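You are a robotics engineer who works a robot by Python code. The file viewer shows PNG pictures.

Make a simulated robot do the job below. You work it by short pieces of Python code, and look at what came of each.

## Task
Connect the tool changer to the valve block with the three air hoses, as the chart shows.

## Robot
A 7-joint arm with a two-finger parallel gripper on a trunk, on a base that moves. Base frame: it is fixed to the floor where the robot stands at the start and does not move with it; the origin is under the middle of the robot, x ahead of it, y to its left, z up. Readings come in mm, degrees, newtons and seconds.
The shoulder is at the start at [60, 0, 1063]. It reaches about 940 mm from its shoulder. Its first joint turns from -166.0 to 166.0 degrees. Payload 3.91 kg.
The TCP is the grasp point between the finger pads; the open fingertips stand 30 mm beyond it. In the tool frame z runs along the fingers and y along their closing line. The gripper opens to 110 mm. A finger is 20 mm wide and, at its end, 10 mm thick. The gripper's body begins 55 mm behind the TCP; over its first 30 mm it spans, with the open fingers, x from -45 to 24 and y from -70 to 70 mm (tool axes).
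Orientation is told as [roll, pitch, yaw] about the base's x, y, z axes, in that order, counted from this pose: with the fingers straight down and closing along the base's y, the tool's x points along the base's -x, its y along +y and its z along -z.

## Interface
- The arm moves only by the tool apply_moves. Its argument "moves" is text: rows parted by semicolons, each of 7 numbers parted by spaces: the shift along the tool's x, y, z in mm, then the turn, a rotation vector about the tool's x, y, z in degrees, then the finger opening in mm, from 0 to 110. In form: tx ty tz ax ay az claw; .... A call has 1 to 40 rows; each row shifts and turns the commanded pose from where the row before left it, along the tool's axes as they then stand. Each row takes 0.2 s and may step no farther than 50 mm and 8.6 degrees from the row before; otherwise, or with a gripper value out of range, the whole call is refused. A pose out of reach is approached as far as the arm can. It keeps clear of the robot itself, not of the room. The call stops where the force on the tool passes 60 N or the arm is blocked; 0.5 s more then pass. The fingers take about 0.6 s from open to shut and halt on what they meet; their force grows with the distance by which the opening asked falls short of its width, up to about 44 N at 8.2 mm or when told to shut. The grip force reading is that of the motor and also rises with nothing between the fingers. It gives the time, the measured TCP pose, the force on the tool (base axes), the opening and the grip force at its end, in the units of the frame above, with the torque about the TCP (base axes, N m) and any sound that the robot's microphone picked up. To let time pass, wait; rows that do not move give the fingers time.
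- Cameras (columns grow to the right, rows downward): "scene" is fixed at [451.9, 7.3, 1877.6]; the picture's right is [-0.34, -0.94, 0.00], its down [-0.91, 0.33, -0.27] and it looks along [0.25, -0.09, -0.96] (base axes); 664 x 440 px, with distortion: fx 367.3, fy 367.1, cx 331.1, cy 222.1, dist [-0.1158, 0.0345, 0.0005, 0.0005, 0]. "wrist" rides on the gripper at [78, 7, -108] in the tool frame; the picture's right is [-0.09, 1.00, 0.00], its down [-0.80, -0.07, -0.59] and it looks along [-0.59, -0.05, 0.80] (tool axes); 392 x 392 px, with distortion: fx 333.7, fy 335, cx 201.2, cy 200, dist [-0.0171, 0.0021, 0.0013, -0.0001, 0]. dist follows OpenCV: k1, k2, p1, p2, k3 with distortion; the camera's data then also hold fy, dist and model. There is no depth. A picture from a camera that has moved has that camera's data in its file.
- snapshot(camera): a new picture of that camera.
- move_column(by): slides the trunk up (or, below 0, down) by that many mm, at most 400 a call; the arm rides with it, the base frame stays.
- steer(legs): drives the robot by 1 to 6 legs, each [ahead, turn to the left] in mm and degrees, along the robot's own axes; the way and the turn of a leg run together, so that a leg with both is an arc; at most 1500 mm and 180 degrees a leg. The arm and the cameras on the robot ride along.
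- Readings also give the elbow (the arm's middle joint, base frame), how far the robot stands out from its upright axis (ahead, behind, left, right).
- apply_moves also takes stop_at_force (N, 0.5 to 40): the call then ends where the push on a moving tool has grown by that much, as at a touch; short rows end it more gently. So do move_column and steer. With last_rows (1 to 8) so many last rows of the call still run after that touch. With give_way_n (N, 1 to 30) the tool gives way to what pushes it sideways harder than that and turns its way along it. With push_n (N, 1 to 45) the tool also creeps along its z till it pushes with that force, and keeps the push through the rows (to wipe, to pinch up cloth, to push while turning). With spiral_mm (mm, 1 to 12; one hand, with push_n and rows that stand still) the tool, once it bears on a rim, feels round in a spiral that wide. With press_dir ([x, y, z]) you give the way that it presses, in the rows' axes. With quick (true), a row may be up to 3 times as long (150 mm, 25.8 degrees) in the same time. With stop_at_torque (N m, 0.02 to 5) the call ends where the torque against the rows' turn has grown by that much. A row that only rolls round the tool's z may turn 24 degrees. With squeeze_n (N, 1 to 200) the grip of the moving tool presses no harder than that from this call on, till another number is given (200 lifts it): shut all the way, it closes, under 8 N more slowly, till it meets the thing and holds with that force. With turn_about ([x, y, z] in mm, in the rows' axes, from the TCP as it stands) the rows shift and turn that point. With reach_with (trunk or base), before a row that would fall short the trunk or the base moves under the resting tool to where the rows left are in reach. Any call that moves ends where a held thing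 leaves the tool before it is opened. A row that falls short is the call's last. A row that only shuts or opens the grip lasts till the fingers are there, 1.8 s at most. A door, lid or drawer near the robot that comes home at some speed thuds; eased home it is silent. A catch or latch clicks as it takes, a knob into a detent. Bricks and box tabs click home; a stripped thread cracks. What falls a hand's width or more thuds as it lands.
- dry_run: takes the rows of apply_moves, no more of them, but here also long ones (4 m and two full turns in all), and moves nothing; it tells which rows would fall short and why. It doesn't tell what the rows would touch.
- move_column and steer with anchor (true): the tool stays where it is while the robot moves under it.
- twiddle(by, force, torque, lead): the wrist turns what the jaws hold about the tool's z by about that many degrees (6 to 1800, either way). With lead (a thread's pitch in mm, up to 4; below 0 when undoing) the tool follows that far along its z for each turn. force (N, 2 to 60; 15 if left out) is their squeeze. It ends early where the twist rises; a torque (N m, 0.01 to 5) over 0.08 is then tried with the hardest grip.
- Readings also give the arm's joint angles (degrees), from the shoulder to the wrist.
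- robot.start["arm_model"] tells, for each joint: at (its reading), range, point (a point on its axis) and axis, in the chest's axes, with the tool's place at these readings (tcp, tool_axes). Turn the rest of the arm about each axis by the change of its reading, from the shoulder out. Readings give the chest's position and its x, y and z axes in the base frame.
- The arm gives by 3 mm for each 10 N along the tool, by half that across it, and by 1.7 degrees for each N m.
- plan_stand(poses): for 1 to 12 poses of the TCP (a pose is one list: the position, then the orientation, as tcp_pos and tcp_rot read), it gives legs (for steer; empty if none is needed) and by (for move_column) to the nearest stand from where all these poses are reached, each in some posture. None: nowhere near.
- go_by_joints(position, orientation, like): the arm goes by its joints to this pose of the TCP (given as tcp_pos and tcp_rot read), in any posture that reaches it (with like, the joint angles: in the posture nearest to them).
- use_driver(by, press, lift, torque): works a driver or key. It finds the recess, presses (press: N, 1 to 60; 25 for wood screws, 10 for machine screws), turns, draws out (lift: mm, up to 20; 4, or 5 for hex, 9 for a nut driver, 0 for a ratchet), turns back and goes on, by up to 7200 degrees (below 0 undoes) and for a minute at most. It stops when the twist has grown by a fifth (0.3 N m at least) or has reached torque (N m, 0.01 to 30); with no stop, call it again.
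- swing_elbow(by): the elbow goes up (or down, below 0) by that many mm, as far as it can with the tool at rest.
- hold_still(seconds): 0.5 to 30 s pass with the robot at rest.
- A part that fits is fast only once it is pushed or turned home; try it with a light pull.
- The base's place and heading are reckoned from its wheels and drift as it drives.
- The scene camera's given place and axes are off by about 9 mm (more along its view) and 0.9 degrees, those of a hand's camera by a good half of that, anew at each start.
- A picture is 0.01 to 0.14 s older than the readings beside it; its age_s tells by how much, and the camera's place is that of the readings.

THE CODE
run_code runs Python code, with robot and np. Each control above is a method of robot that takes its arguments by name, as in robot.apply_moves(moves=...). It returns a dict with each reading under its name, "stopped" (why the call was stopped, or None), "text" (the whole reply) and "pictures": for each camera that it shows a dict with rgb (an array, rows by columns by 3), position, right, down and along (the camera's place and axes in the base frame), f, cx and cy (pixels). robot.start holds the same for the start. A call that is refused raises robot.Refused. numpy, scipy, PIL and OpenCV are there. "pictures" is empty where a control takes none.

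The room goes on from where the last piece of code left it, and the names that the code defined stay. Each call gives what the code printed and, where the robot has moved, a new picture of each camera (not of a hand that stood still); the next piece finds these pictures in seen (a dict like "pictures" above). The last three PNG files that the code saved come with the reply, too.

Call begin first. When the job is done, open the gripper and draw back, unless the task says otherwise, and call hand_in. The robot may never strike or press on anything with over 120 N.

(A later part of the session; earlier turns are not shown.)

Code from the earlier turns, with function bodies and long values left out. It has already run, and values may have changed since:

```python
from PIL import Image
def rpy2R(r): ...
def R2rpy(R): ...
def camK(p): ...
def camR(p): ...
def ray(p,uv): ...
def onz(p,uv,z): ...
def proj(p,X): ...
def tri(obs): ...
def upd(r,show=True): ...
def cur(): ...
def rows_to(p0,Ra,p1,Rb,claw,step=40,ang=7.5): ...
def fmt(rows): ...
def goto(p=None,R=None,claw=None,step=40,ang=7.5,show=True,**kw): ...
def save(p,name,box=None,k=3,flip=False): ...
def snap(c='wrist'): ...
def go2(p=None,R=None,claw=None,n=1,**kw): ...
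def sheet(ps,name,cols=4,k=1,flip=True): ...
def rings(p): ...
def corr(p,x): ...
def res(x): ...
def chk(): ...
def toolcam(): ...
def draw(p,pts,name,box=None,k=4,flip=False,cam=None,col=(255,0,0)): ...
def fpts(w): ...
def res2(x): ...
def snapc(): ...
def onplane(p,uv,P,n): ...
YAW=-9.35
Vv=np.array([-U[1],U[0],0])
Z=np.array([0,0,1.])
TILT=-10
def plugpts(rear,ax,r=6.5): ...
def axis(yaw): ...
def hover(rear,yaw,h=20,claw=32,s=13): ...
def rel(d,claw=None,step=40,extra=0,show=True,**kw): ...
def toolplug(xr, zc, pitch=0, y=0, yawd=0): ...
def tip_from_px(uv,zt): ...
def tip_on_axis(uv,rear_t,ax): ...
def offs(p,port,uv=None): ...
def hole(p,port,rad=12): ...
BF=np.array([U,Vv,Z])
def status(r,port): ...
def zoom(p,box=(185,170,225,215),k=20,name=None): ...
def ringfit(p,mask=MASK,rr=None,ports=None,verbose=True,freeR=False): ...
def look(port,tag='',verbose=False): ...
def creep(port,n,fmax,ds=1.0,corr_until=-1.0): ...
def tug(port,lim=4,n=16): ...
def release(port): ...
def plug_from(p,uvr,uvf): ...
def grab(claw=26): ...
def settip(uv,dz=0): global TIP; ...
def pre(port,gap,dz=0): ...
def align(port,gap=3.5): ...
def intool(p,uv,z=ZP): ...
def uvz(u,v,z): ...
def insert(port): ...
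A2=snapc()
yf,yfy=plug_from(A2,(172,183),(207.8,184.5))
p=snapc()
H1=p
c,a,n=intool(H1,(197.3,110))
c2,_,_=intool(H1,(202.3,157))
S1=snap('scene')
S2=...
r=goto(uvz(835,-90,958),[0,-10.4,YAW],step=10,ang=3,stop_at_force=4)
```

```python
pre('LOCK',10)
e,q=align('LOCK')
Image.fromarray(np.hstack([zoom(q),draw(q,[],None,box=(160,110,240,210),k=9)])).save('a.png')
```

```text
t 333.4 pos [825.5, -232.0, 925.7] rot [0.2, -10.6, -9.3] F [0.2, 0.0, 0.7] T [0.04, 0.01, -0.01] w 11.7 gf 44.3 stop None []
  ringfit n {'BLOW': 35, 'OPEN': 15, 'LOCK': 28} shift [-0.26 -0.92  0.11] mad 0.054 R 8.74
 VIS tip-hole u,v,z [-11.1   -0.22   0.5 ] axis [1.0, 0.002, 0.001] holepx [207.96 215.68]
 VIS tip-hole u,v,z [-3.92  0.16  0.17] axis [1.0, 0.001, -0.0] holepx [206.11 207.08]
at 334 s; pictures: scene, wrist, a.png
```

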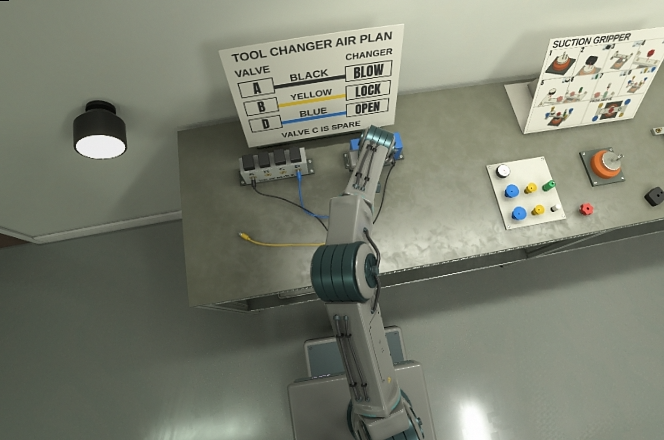

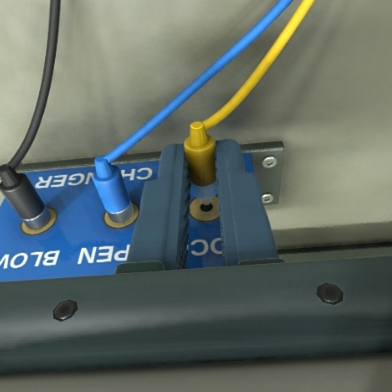

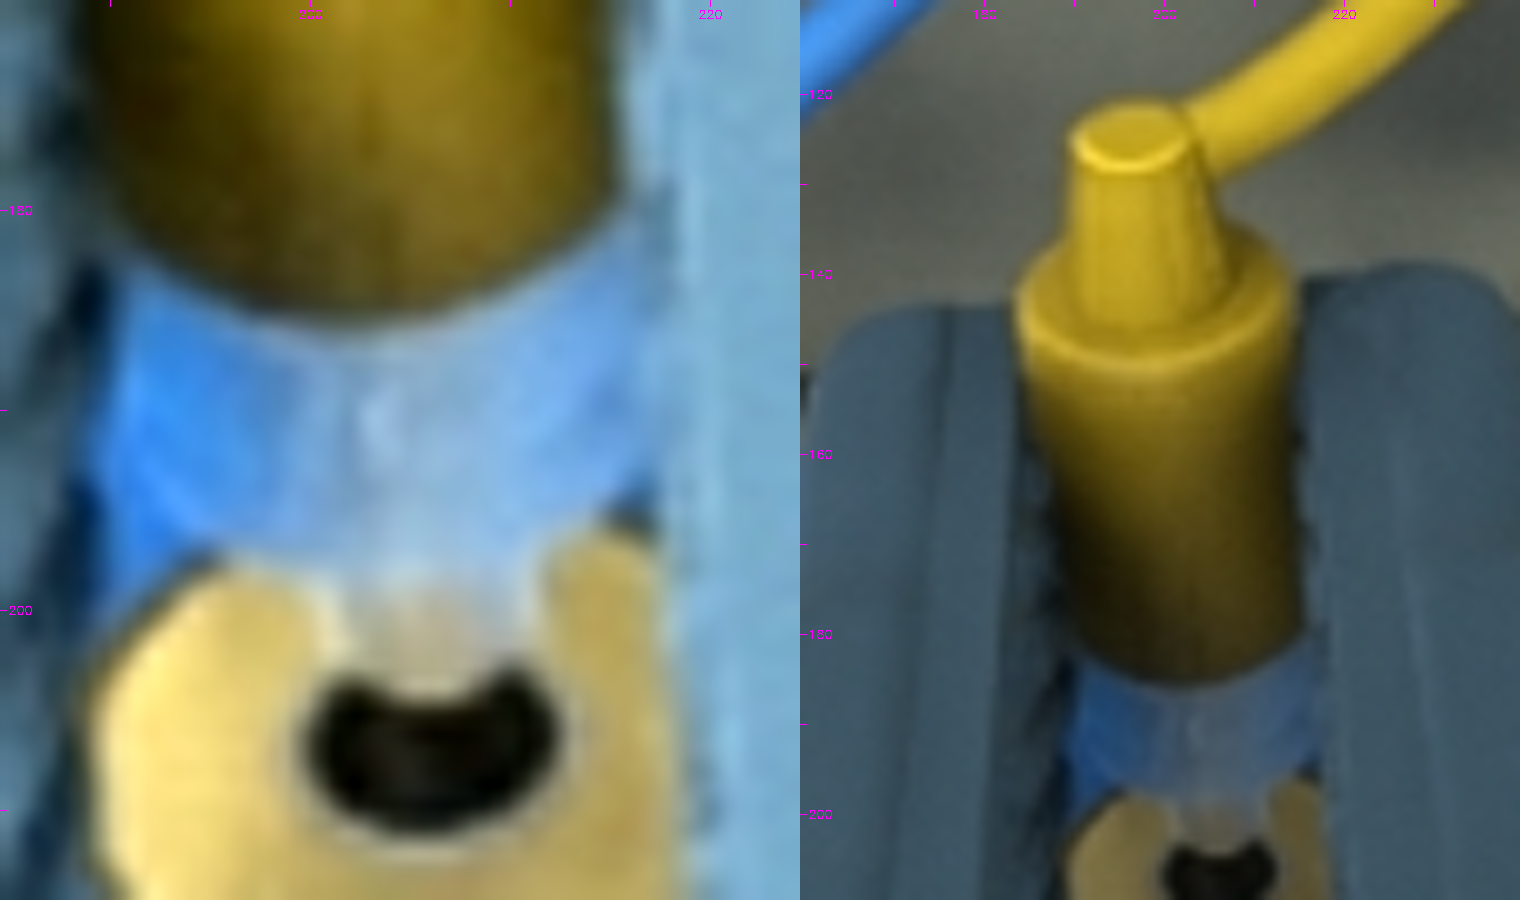

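```python
ok=insert('LOCK')
```

```text
F [-0.08 -0.72  0.5 ]   VIS tip-hole u,v,z [-2.97  0.04 -0.08] axis [1.0, 0.003, 0.001] holepx [206.22 206.13]
F [-0.34  0.25 -0.4 ]   VIS tip-hole u,v,z [-1.81 -0.06  0.7 ] axis [1.0, 0.001, 0.002] holepx [206.13 203.41]
F [0.15 0.33 0.5 ]   VIS tip-hole u,v,z [-0.05 -0.1  -0.21] axis [1.0, 0.0, -0.001] holepx [206.05 202.38]
F [-0.61  0.   -0.5 ]   VIS tip-hole u,v,z [ 0.64 -0.16 -0.71] axis [1.0, 0.002, 0.002] holepx [206.04 202.16]
F [-0.08  0.49 -2.2 ]   VIS tip-hole u,v,z [ 0.67 -0.17 -0.72] axis [1.0, 0.002, 0.001] holepx [206.04 202.13]
F [-3.14 -0.62 -0.5 ]   VIS tip-hole u,v,z [ 1.81 -0.12 -0.63] axis [1.0, 0.002, -0.001] holepx [205.77 200.4 ]
F [-4.95 -0.11 -1.7 ]   VIS tip-hole u,v,z [ 2.65 -0.02 -0.52] axis [1.0, -0.002, -0.007] holepx [205.38 199.1 ]
F [-3.66  0.71 -1.7 ]   VIS tip-hole u,v,z [ 3.19 -0.06 -0.58] axis [1.0, 0.002, -0.006] holepx [205.43 198.4 ]
F [-5.03 -0.22 -0.1 ]   VIS tip-hole u,v,z [ 3.27  0.07 -0.43] axis [1.0, 0.001, -0.007] holepx [205.13 198.09]
F [-7.   -0.55 -0.3 ]   VIS tip-hole u,v,z [ 3.94  0.01 -0.51] axis [1.0, -0.0, -0.009] holepx [205.15 197.2 ]
F [-8.94  1.37 -1.8 ]   VIS tip-hole u,v,z [ 4.5  -0.04 -0.63] axis [1.0, 0.001, -0.013] holepx [205.17 196.56]
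F [-9.16  0.22 -1.8 ]   VIS tip-hole u,v,z [ 4.66  0.   -0.56] axis [1.0, 0.0, -0.014] holepx [205.03 196.25]
F [-11.38   0.15  -0.6 ]   VIS tip-hole u,v,z [ 5.4   0.   -0.49] axis [1.0, -0.0, -0.014] holepx [204.85 195.03]
F [-9.27  0.3  -1.8 ]   VIS tip-hole u,v,z [ 7.19 -0.04 -0.41] axis [1.0, 0.001, -0.013] holepx [204.61 192.28]
F [-10.23  -0.67  -2.8 ]  ['heard: snap'] VIS tip-hole u,v,z [ 8.36 -0.04 -0.53] axis [1.0, -0.0, -0.011] holepx [204.43 190.77]
F [-9.83  0.   -0.9 ]   VIS tip-hole u,v,z [ 9.08 -0.   -0.41] axis [1.0, 0.0, -0.011] holepx [204.24 189.53]
F [-11.08   0.81   1.  ]   VIS tip-hole u,v,z [ 9.43  0.   -0.37] axis [1.0, 0.0, -0.011] holepx [204.18 188.93]
F [-13.02   0.29   0.1 ]   VIS tip-hole u,v,z [ 9.45 -0.01 -0.46] axis [1.0, 0.001, -0.017] holepx [204.17 188.97]
F [-15.52   0.69   0.2 ]   VIS tip-hole u,v,z [ 9.4   0.02 -0.47] axis [1.0, 0.001, -0.018] holepx [204.15 189.04]
pull F [-11.    -0.29  -0.6 ]  VIS tip-hole u,v,z [ 9.42  0.01 -0.49] axis [1.0, 0.001, -0.012] holepx [204.19 189.12]
pull F [-5.71 -0.43  0.  ]  VIS tip-hole u,v,z [ 9.4   0.01 -0.44] axis [1.0, 0.0, -0.009] holepx [204.11 189.09]
pull F [-3.32 -0.75  1.1 ]  VIS tip-hole u,v,z [ 9.31  0.05 -0.36] axis [1.0, 0.002, -0.005] holepx [204.11 189.21]
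pull F [ 0.1  -0.59  0.  ]  VIS tip-hole u,v,z [ 9.45 -0.   -0.43] axis [1.0, -0.0, -0.004] holepx [204.19 189.15]
pull F [3.12 0.11 0.4 ]  VIS tip-hole u,v,z [ 9.35  0.04 -0.3 ] axis [1.0, -0.0, 0.0] holepx [204.1  189.12]
pull F [ 3.12 -1.11  0.9 ]  VIS tip-hole u,v,z [ 9.35  0.03 -0.31] axis [1.0, -0.0, 0.0] holepx [204.09 189.14]
pull F [ 6.9  -0.08 -1.1 ]  VIS tip-hole u,v,z [ 9.25  0.06 -0.29] axis [1.0, 0.001, 0.009] holepx [204.09 189.39]
ok True
at 360 s; pictures: scene, wrist, a.png
```

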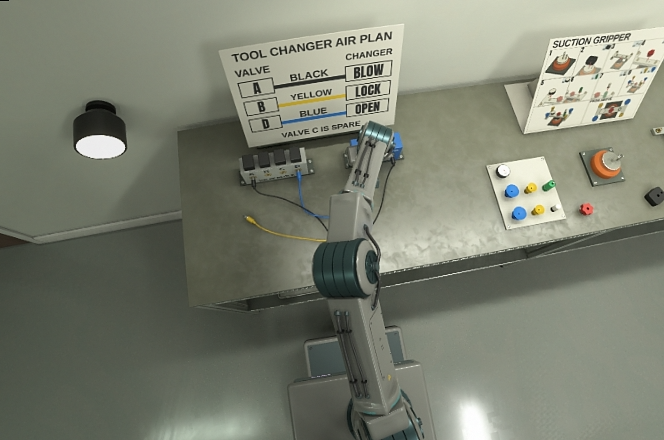

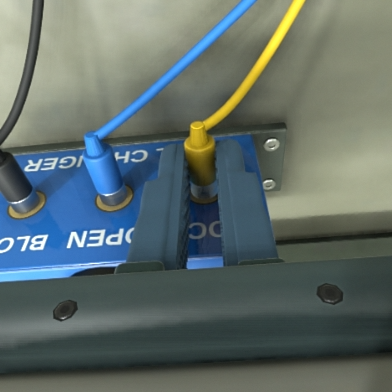

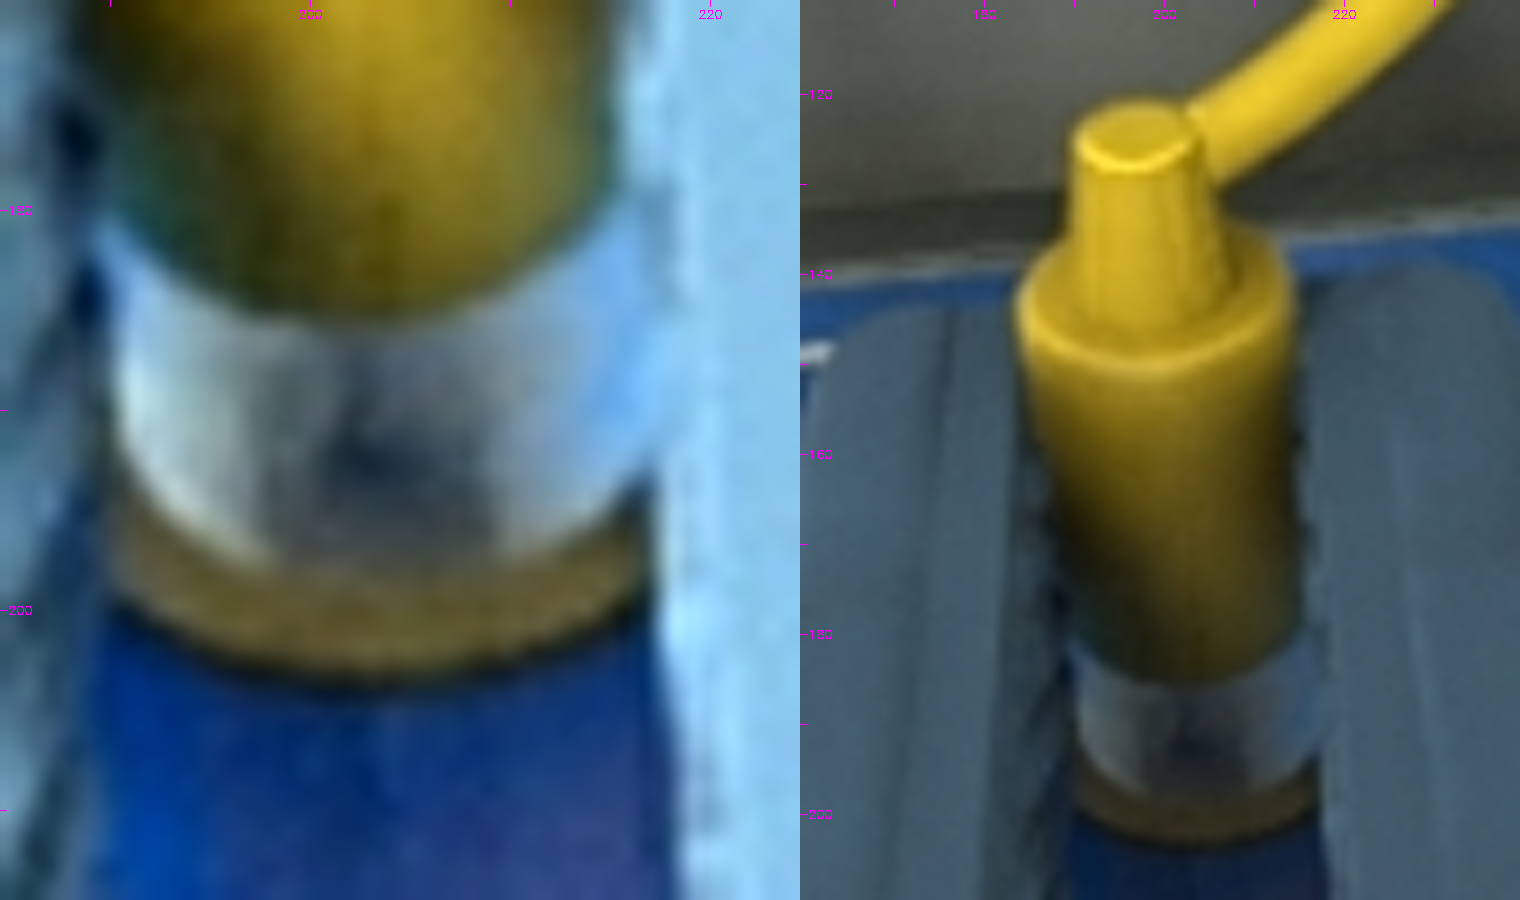

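```python
release('LOCK')
goto(uvz(760,240,1000),[0,0,-10],claw=110);goto(uvz(760,240,980),[0,15,-10]);A2=snapc();draw(A2,[],'a.png',k=4,box=(0,20,392,270))
```

```text
before release F [-3.45  0.65  0.7 ] VIS tip-hole u,v,z [ 9.25  0.07 -0.31] axis [1.0, 0.001, -0.003] holepx [204.09 189.23]
t 364.8 pos [847.7, -236.3, 923.7] rot [0.0, -10.2, -9.3] F [0.3, -0.6, 0.3] T [0.04, 0.02, 0.0] w 26.0 gf 0.1 stop None []
t 365.9 pos [844.2, -235.0, 944.4] rot [0.1, -10.2, -9.3] F [1.3, 0.0, -0.4] T [0.01, 0.0, -0.05] w 26.0 gf 0.2 stop None []
t 366.9 pos [814.1, -230.8, 994.2] rot [0.0, -10.2, -9.3] F [0.1, 1.0, -0.7] T [-0.03, -0.04, -0.05] w 26.0 gf 0.1 stop None []
t 369.2 pos [791.7, 112.0, 997.7] rot [-0.3, -0.1, -10.3] F [1.2, 0.0, 0.4] T [0.05, 0.03, -0.03] w 109.2 gf 0.0 stop None []
t 370.2 pos [787.6, 113.8, 982.4] rot [0.3, 15.0, -9.8] F [-0.3, -0.2, -0.2] T [0.0, 0.0, -0.02] w 109.2 gf 0.0 stop None []
at 370 s; pictures: scene, wrist, a.png
```

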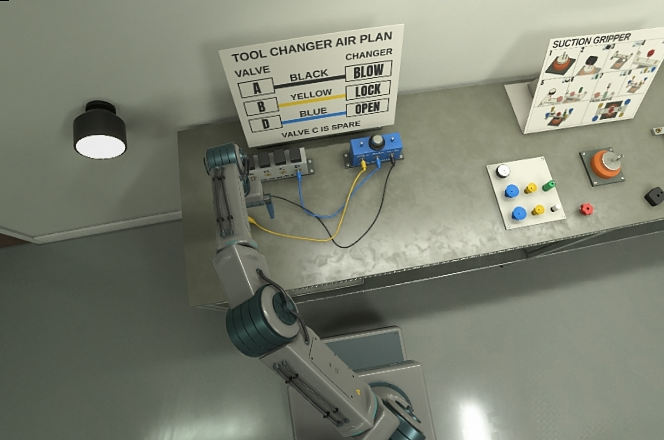

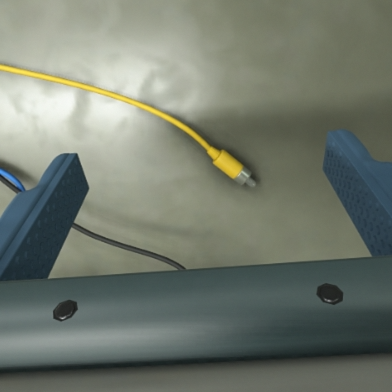

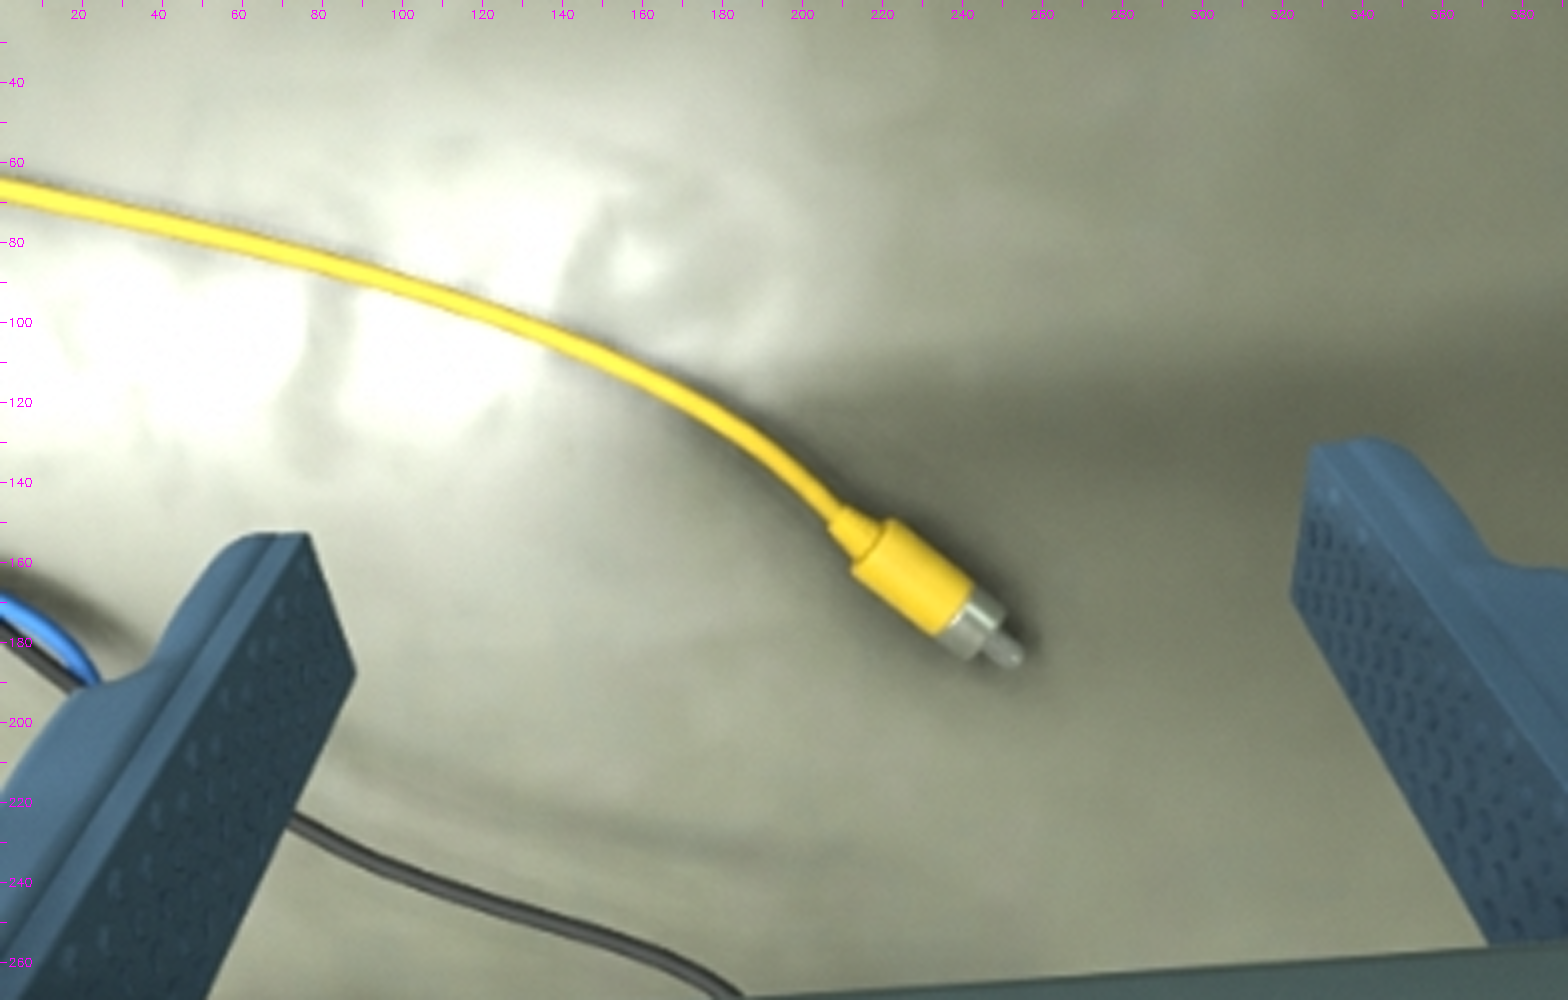

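```python
yl,yly=plug_from(A2,(217,155.3),(246.5,178));print(BF@yl)
goto([yl[0],yl[1],960],[0,TILT,yly],claw=40)
hover(yl,yly,h=22,claw=26,s=14)
p=snapc();draw(p,proj(p,plugpts(yl,axis(yly))),'a.png',box=(130,60,290,210),k=6);H1=p
```

```text
rear [804.36 119.6  859.  ] len 28.9 yaw 37.2
[774.25 248.69 859.  ]
t 372.3 pos [804.6, 122.6, 960.4] rot [-0.3, -9.9, 37.3] F [-0.3, -0.3, -0.6] T [0.01, 0.01, 0.06] w 40.6 gf 0.1 stop None []
t 373.6 pos [812.8, 124.7, 903.6] rot [-0.1, -10.3, 36.8] F [-0.6, -0.2, -0.1] T [-0.01, -0.01, 0.0] w 26.1 gf 0.0 stop None []
at 374 s; pictures: scene, wrist, a.png
```

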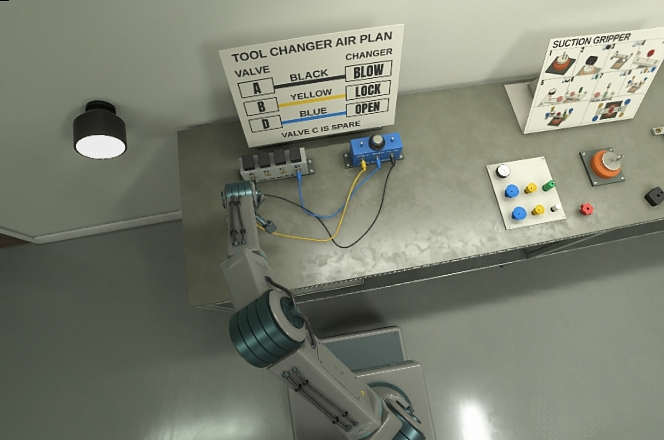

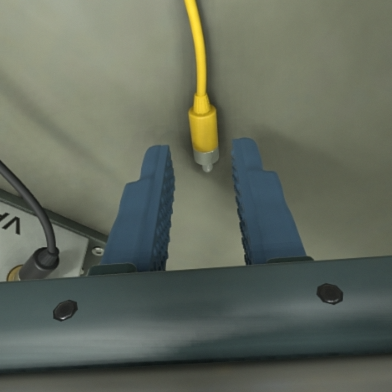

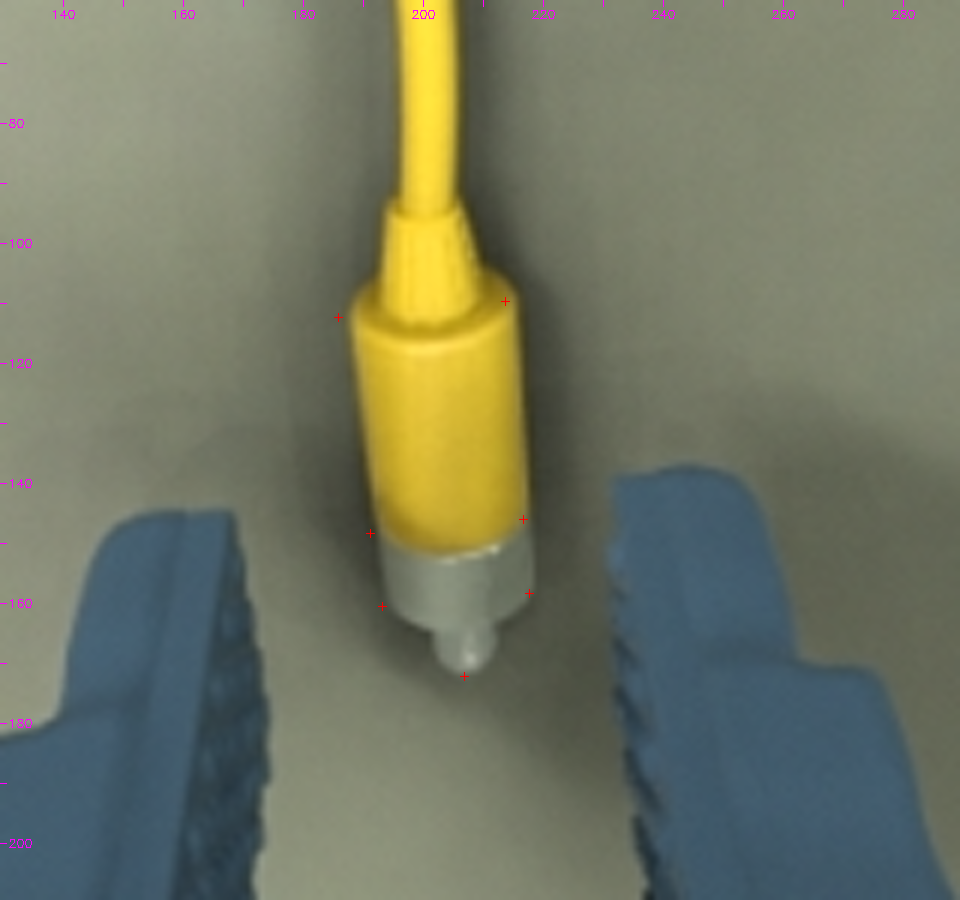

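```python
c,a,n=intool(H1,(201.7,110.3));c2,_,_=intool(H1,(206,157.5));print(c,c2)
rel((c[0]+13.0)*a+0.5*(c[1]+c2[1])*n,claw=24,extra=2)
G=grab(claw=24)
r=goto(uvz(785,245,955),[0,-10,25],step=8,ang=3,stop_at_force=4)
if not r['stopped']: r=goto(uvz(835,183,955),[0,-10.4,YAW],step=10,ang=3,stop_at_force=4)
```

```text
[-13.63   1.71  22.36] [14.4   1.35 22.36]
t 374.2 pos [812.2, 124.9, 903.2] rot [-0.1, -10.3, 36.8] F [-0.1, -0.7, 0.3] T [0.03, -0.03, -0.01] w 23.6 gf 0.1 stop None []
t 375.3 pos [811.0, 125.0, 887.6] rot [-0.1, -10.2, 36.8] F [0.5, 0.2, -0.1] T [0.01, 0.02, -0.02] w 23.6 gf 0.0 stop None []
t 377.5 pos [813.1, 127.0, 881.8] rot [-0.1, -10.2, 36.8] F [-0.6, -1.3, 0.5] T [-0.03, -0.01, -0.02] w 23.6 gf 0.1 stop stopped in row 9: the force on the tool changed by as much as was asked; the commanded pose now lies on the row's line, as far along as the tool got []
t 379.4 pos [812.3, 126.1, 882.2] rot [-0.1, -10.2, 36.8] F [-0.2, 0.7, 0.2] T [0.0, -0.03, 0.02] w 11.6 gf 44.5 stop None []
t 380.5 pos [811.8, 127.9, 903.0] rot [-0.1, -10.2, 36.8] F [0.3, 0.1, -0.9] T [0.0, 0.0, -0.02] w 11.6 gf 44.2 stop None []
t 383.2 pos [816.0, 113.0, 954.2] rot [-0.1, -10.1, 25.1] F [-0.6, -0.3, -0.2] T [0.01, 0.02, 0.02] w 11.6 gf 44.1 stop None []
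t 386.8 pos [852.9, 44.1, 955.6] rot [-0.3, -10.2, -9.3] F [0.7, 0.4, -0.3] T [0.01, 0.03, 0.0] w 11.6 gf 44.1 stop None []
at 387 s; pictures: scene, wrist, a.png
```

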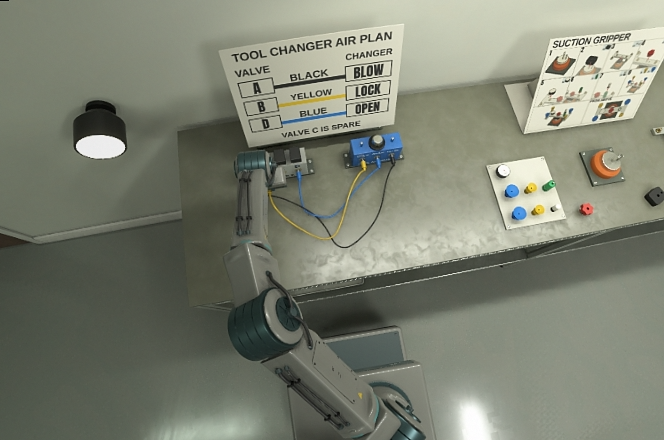

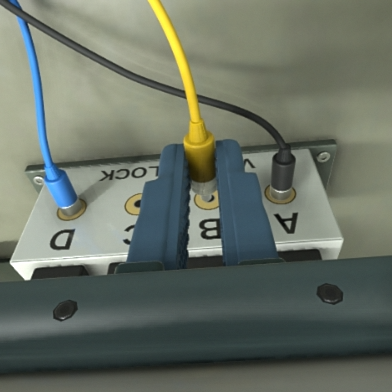

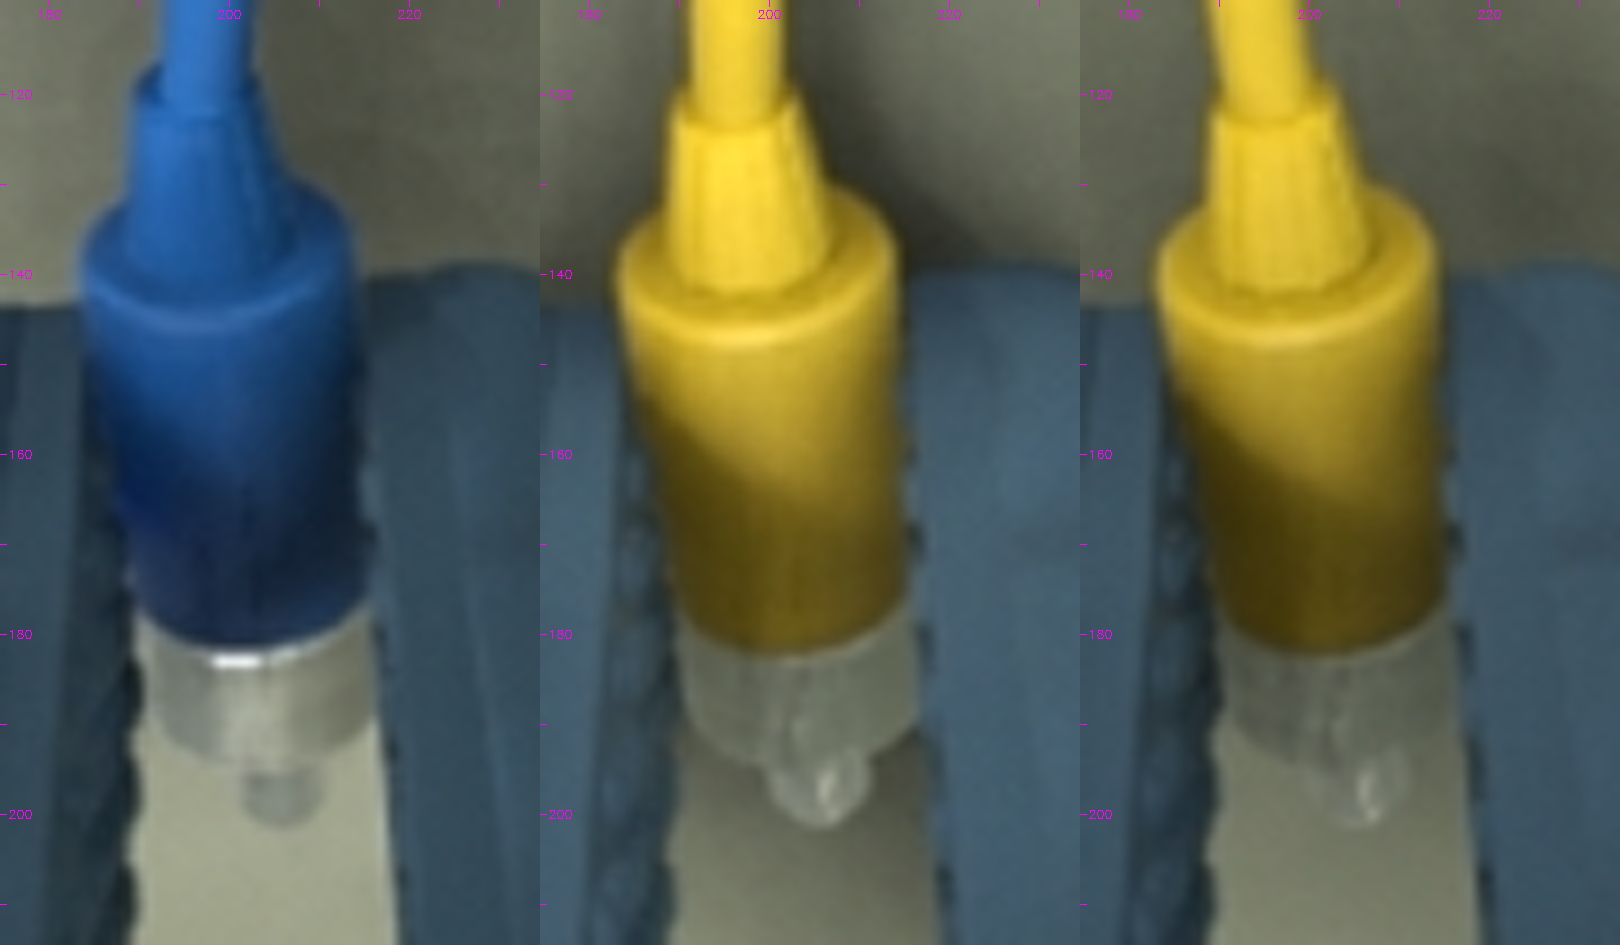

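```python
settip((205.5,199.0),dz=-0.2)
pre('B',9,dz=20);pre('B',8)
e,q=align('B')
Image.fromarray(np.hstack([zoom(q),draw(q,[],None,box=(160,110,240,210),k=9)])).save('a.png')
```

```text
TIP [-21.53  -0.13  26.77]
t 388.8 pos [872.4, 40.5, 946.1] rot [0.2, -10.3, -9.4] F [-0.4, 0.1, 0.1] T [0.01, 0.01, 0.01] w 11.6 gf 44.4 stop None []
t 390.8 pos [874.7, 41.0, 925.4] rot [-0.2, -10.2, -9.4] F [0.5, -0.7, -0.1] T [0.0, -0.02, -0.01] w 11.6 gf 44.0 stop None []
  ringfit n {'C': 36, 'D': 37, 'A': 39, 'B': 25} shift [-0.02 -1.82  1.64] mad 0.1 R 8.58
 VIS tip-hole u,v,z [-9.74 -1.06  0.81] axis [1.0, 0.002, -0.005] holepx [209.07 210.78]
 VIS tip-hole u,v,z [-3.91  0.21 -1.02] axis [1.0, 0.003, -0.004] holepx [205.78 205.93]
 VIS tip-hole u,v,z [-2.44  0.45 -0.13] axis [1.0, 0.001, -0.002] holepx [205.   202.63]
 VIS tip-hole u,v,z [-3.59 -0.3  -0.66] axis [1.0, -0.001, -0.003] holepx [206.76 204.88]
 VIS tip-hole u,v,z [-3.34  0.93  0.36] axis [1.0, 0.001, -0.003] holepx [204.17 203.24]
at 394 s; pictures: scene, wrist, a.png
```

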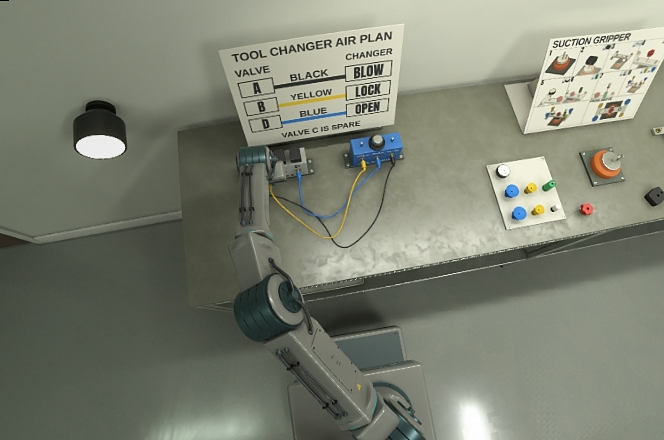

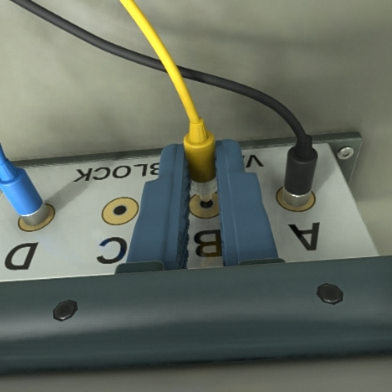

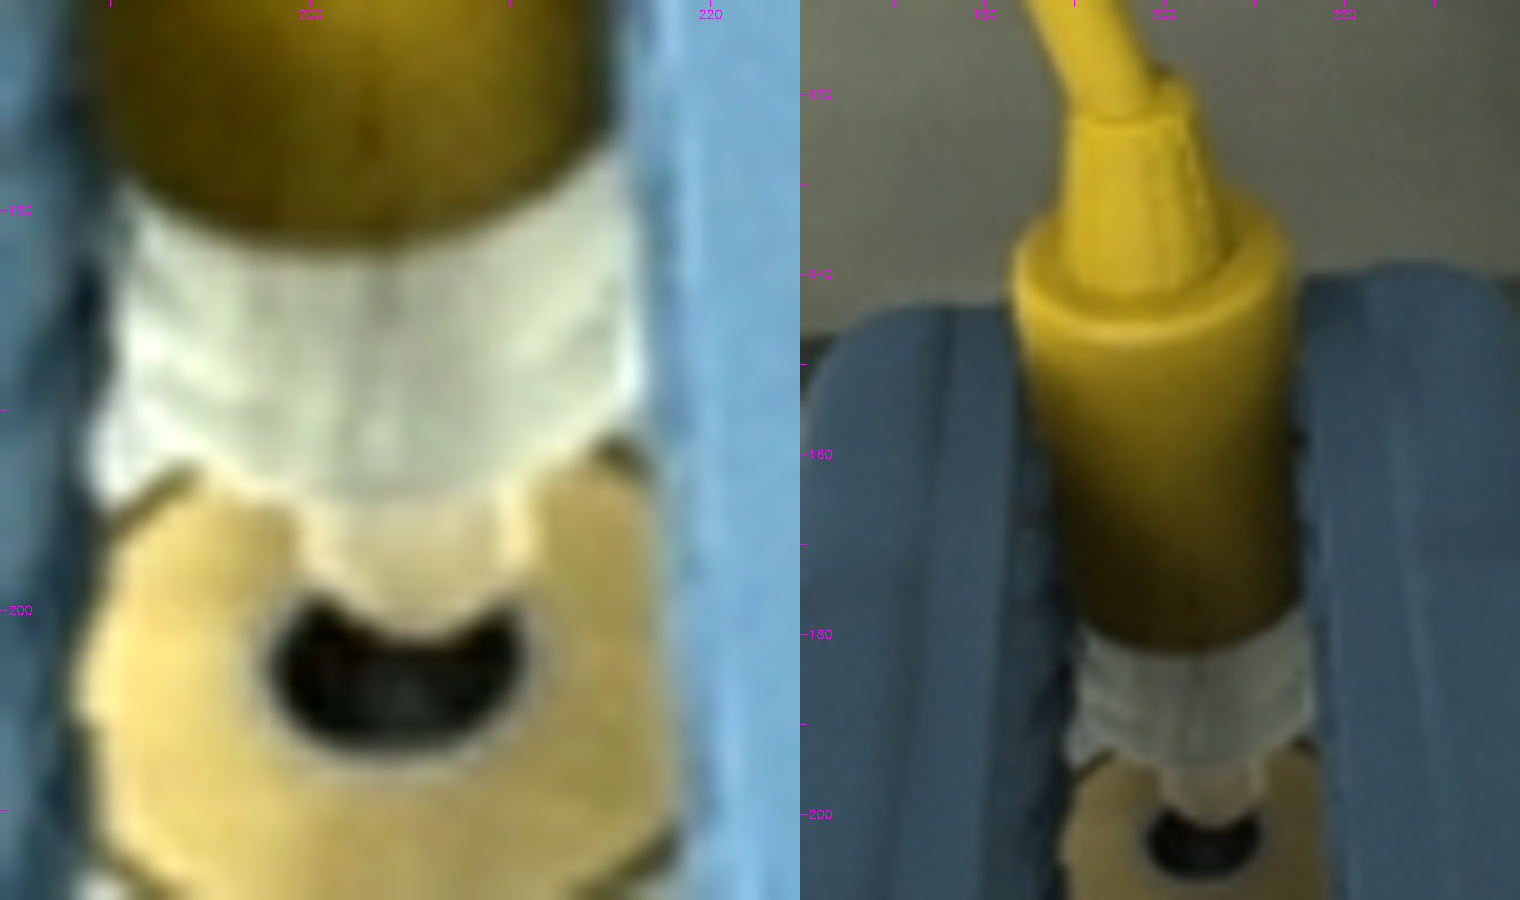

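```python
e,q=look('B')
if max(abs(e[1]),abs(e[2]+0.2))>0.5: rel(-0.6*(e[1]*Vv+(e[2]+0.2)*Z),extra=2,show=False)
ok=insert('B')
```

```text
VIS tip-hole u,v,z [-3.41  0.04  0.08] axis [1.0, 0.0, -0.003] holepx [205.99 203.6 ]
F [-0.9  -0.05 -0.1 ]   VIS tip-hole u,v,z [-2.34  0.09 -0.17] axis [1.0, 0.002, -0.003] holepx [205.72 202.48]
F [0.71 0.02 0.  ]   VIS tip-hole u,v,z [-1.18  0.05 -0.41] axis [1.0, 0.001, -0.003] holepx [205.61 201.25]
F [-1.15  0.22  2.4 ]   VIS tip-hole u,v,z [-0.61  0.02  0.5 ] axis [1.0, 0.001, -0.002] holepx [205.55 199.15]
F [-2.3   1.04  3.  ]   VIS tip-hole u,v,z [-0.29  0.02  0.51] axis [1.0, 0.001, -0.003] holepx [205.5  198.64]
F [-3.48  0.24  2.5 ]   VIS tip-hole u,v,z [0.65 0.01 0.51] axis [1.0, 0.002, -0.004] holepx [205.37 197.33]
F [-3.91  0.37  3.4 ]   VIS tip-hole u,v,z [1.22 0.   0.58] axis [1.0, 0.001, -0.004] holepx [205.24 196.41]
F [-6.    0.74  2.9 ]   VIS tip-hole u,v,z [2.38 0.   0.64] axis [1.0, 0.001, -0.007] holepx [205.03 194.67]
F [-5.46  0.52  2.  ]   VIS tip-hole u,v,z [2.38 0.01 0.64] axis [1.0, 0.001, -0.007] holepx [205.03 194.67]
F [-6.75  1.02  3.1 ]   VIS tip-hole u,v,z [3.04 0.01 0.62] axis [1.0, 0.0, -0.008] holepx [204.92 193.76]
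F [-9.29  1.61  4.  ]   VIS tip-hole u,v,z [ 3.51 -0.    0.64] axis [1.0, 0.001, -0.01] holepx [204.87 193.05]
F [-10.04   0.68   3.2 ]   VIS tip-hole u,v,z [3.73 0.   0.63] axis [1.0, 0.001, -0.011] holepx [204.84 192.74]
F [-10.78   0.25   4.2 ]   VIS tip-hole u,v,z [4.36 0.02 0.64] axis [1.0, 0.0, -0.014] holepx [204.66 191.77]
F [-9.22  0.    3.3 ]   VIS tip-hole u,v,z [6.43 0.02 0.63] axis [1.0, -0.0, -0.011] holepx [204.29 188.76]
F [-8.84  1.38  3.1 ]   VIS tip-hole u,v,z [6.82 0.03 0.62] axis [1.0, -0.0, -0.011] holepx [204.22 188.19]
F [-8.78  0.38  3.2 ]  ['heard: snap'] VIS tip-hole u,v,z [7.97 0.02 0.72] axis [1.0, 0.001, -0.011] holepx [204.04 186.28]
F [-7.66  0.97  3.1 ]   VIS tip-hole u,v,z [8.18 0.02 0.68] axis [1.0, 0.001, -0.011] holepx [203.97 186.02]
F [-11.74   1.11   2.5 ]   VIS tip-hole u,v,z [8.51 0.04 0.61] axis [1.0, 0.001, -0.015] holepx [203.88 185.6 ]
F [-15.5    0.59   4.5 ]   VIS tip-hole u,v,z [8.52 0.05 0.58] axis [1.0, 0.001, -0.016] holepx [203.89 185.63]
pull F [-12.08  -0.47   4.8 ]  VIS tip-hole u,v,z [8.52 0.05 0.59] axis [1.0, 0.0, -0.014] holepx [203.86 185.6 ]
pull F [-6.22 -0.42  3.5 ]  VIS tip-hole u,v,z [8.47 0.06 0.57] axis [1.0, 0.001, -0.011] holepx [203.86 185.72]
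pull F [-2.48  0.3   2.8 ]  VIS tip-hole u,v,z [8.49 0.04 0.63] axis [1.0, 0.0, -0.006] holepx [203.89 185.68]
pull F [1.58 1.48 2.5 ]  VIS tip-hole u,v,z [8.4  0.05 0.66] axis [1.0, 0.003, -0.001] holepx [203.91 185.87]
pull F [2.95 2.41 2.7 ]  VIS tip-hole u,v,z [8.46 0.03 0.71] axis [1.0, 0.001, 0.001] holepx [203.92 185.7 ]
pull F [5.78 3.08 2.1 ]  VIS tip-hole u,v,z [8.46 0.04 0.65] axis [1.0, 0.001, 0.004] holepx [203.91 185.84]
ok True
at 416 s; pictures: scene, wrist, a.png
```

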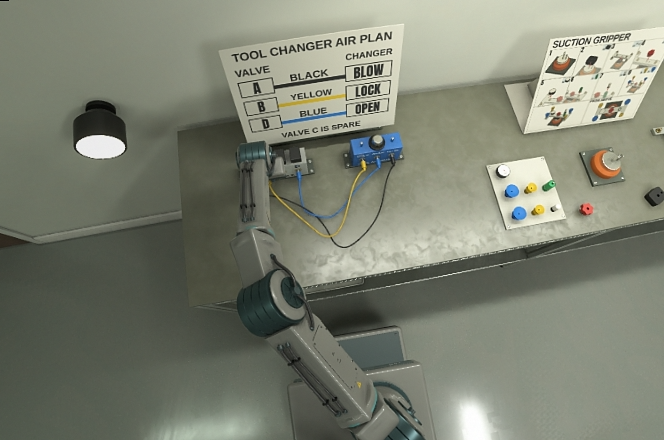

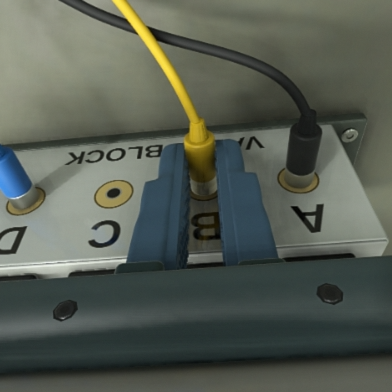

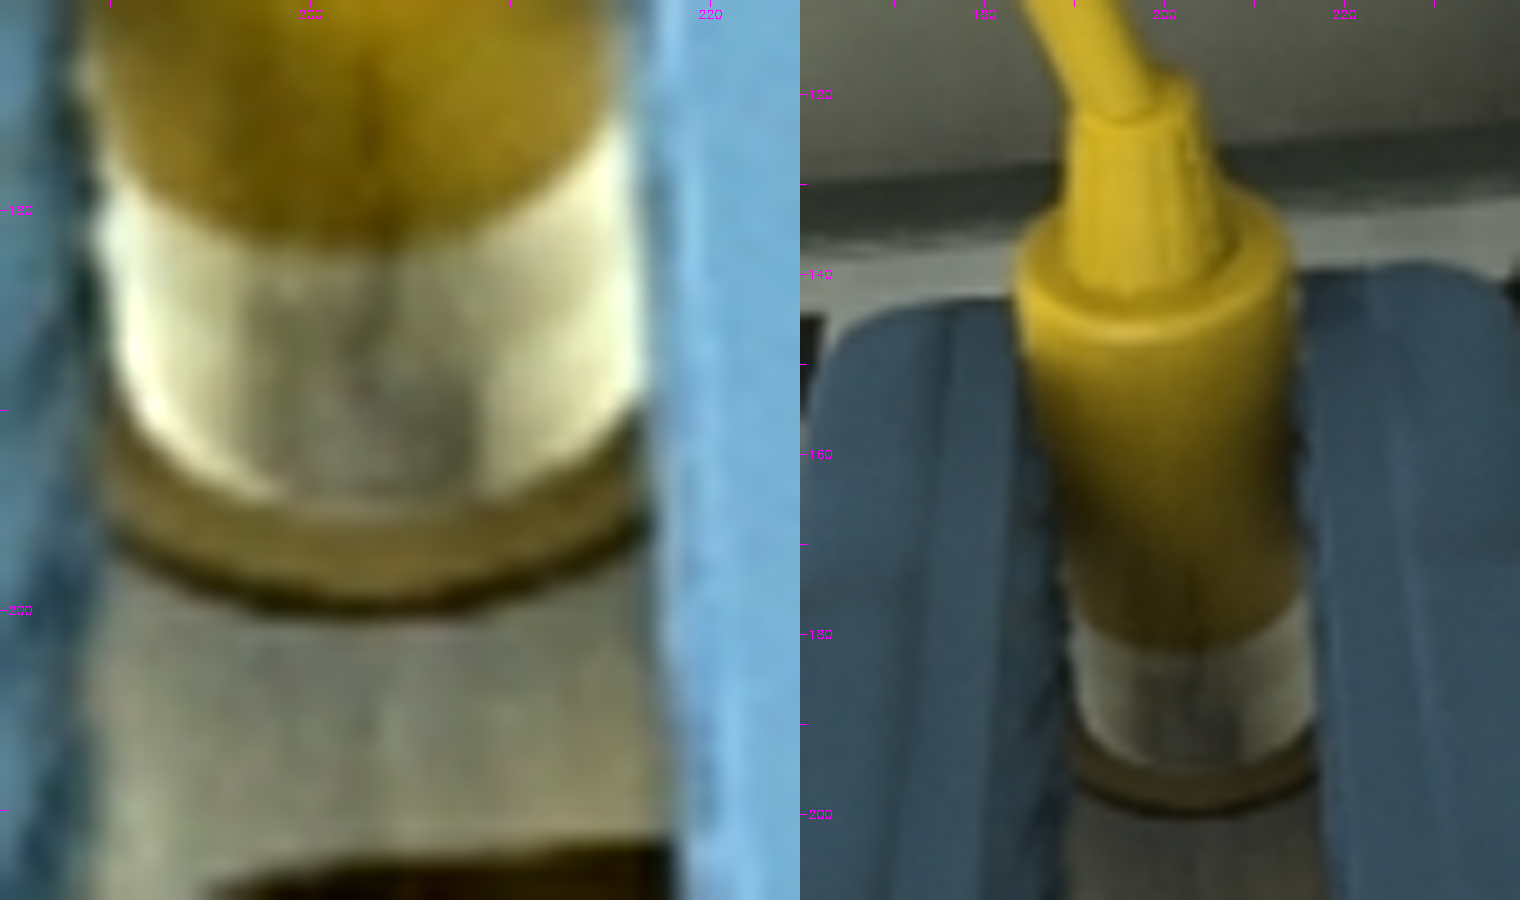

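```python
release('B')
goto(uvz(855,160,1010),[0,5,-10],claw=110);F1=snapc()
goto(uvz(855,-140,1015),[0,5,-10],claw=110);F2=snapc()
save(F1,'a.png',box=(50,60,350,260),k=5,flip=True);save(F2,'b.png',box=(50,60,350,260),k=5,flip=True)
```

```text
before release F [-3.09  0.91  3.  ] VIS tip-hole u,v,z [8.37 0.05 0.66] axis [1.0, 0.002, -0.004] holepx [203.92 185.84]
t 420.0 pos [893.5, 39.3, 924.6] rot [-0.3, -10.2, -9.3] F [-0.7, -0.7, -0.2] T [-0.02, 0.01, 0.02] w 25.9 gf 0.0 stop None []
t 421.0 pos [887.6, 37.5, 944.0] rot [-0.3, -10.2, -9.3] F [-0.4, -0.2, -0.3] T [0.0, -0.01, 0.0] w 25.9 gf 0.0 stop None []
t 422.0 pos [857.2, 40.7, 993.8] rot [-0.3, -10.3, -9.3] F [0.6, 0.2, -0.1] T [-0.01, 0.01, 0.0] w 25.9 gf 0.2 stop None []
t 423.3 pos [871.8, 21.0, 1010.3] rot [0.1, 5.3, -9.8] F [-0.3, 0.4, -0.7] T [-0.01, -0.01, -0.02] w 110.1 gf 0.0 stop None []
t 425.3 pos [817.1, -278.1, 1013.6] rot [0.2, 4.8, -10.2] F [-0.5, 0.2, 0.7] T [-0.02, 0.01, -0.01] w 110.1 gf 0.1 stop None []
at 425 s; pictures: scene, wrist, a.png, b.png
```

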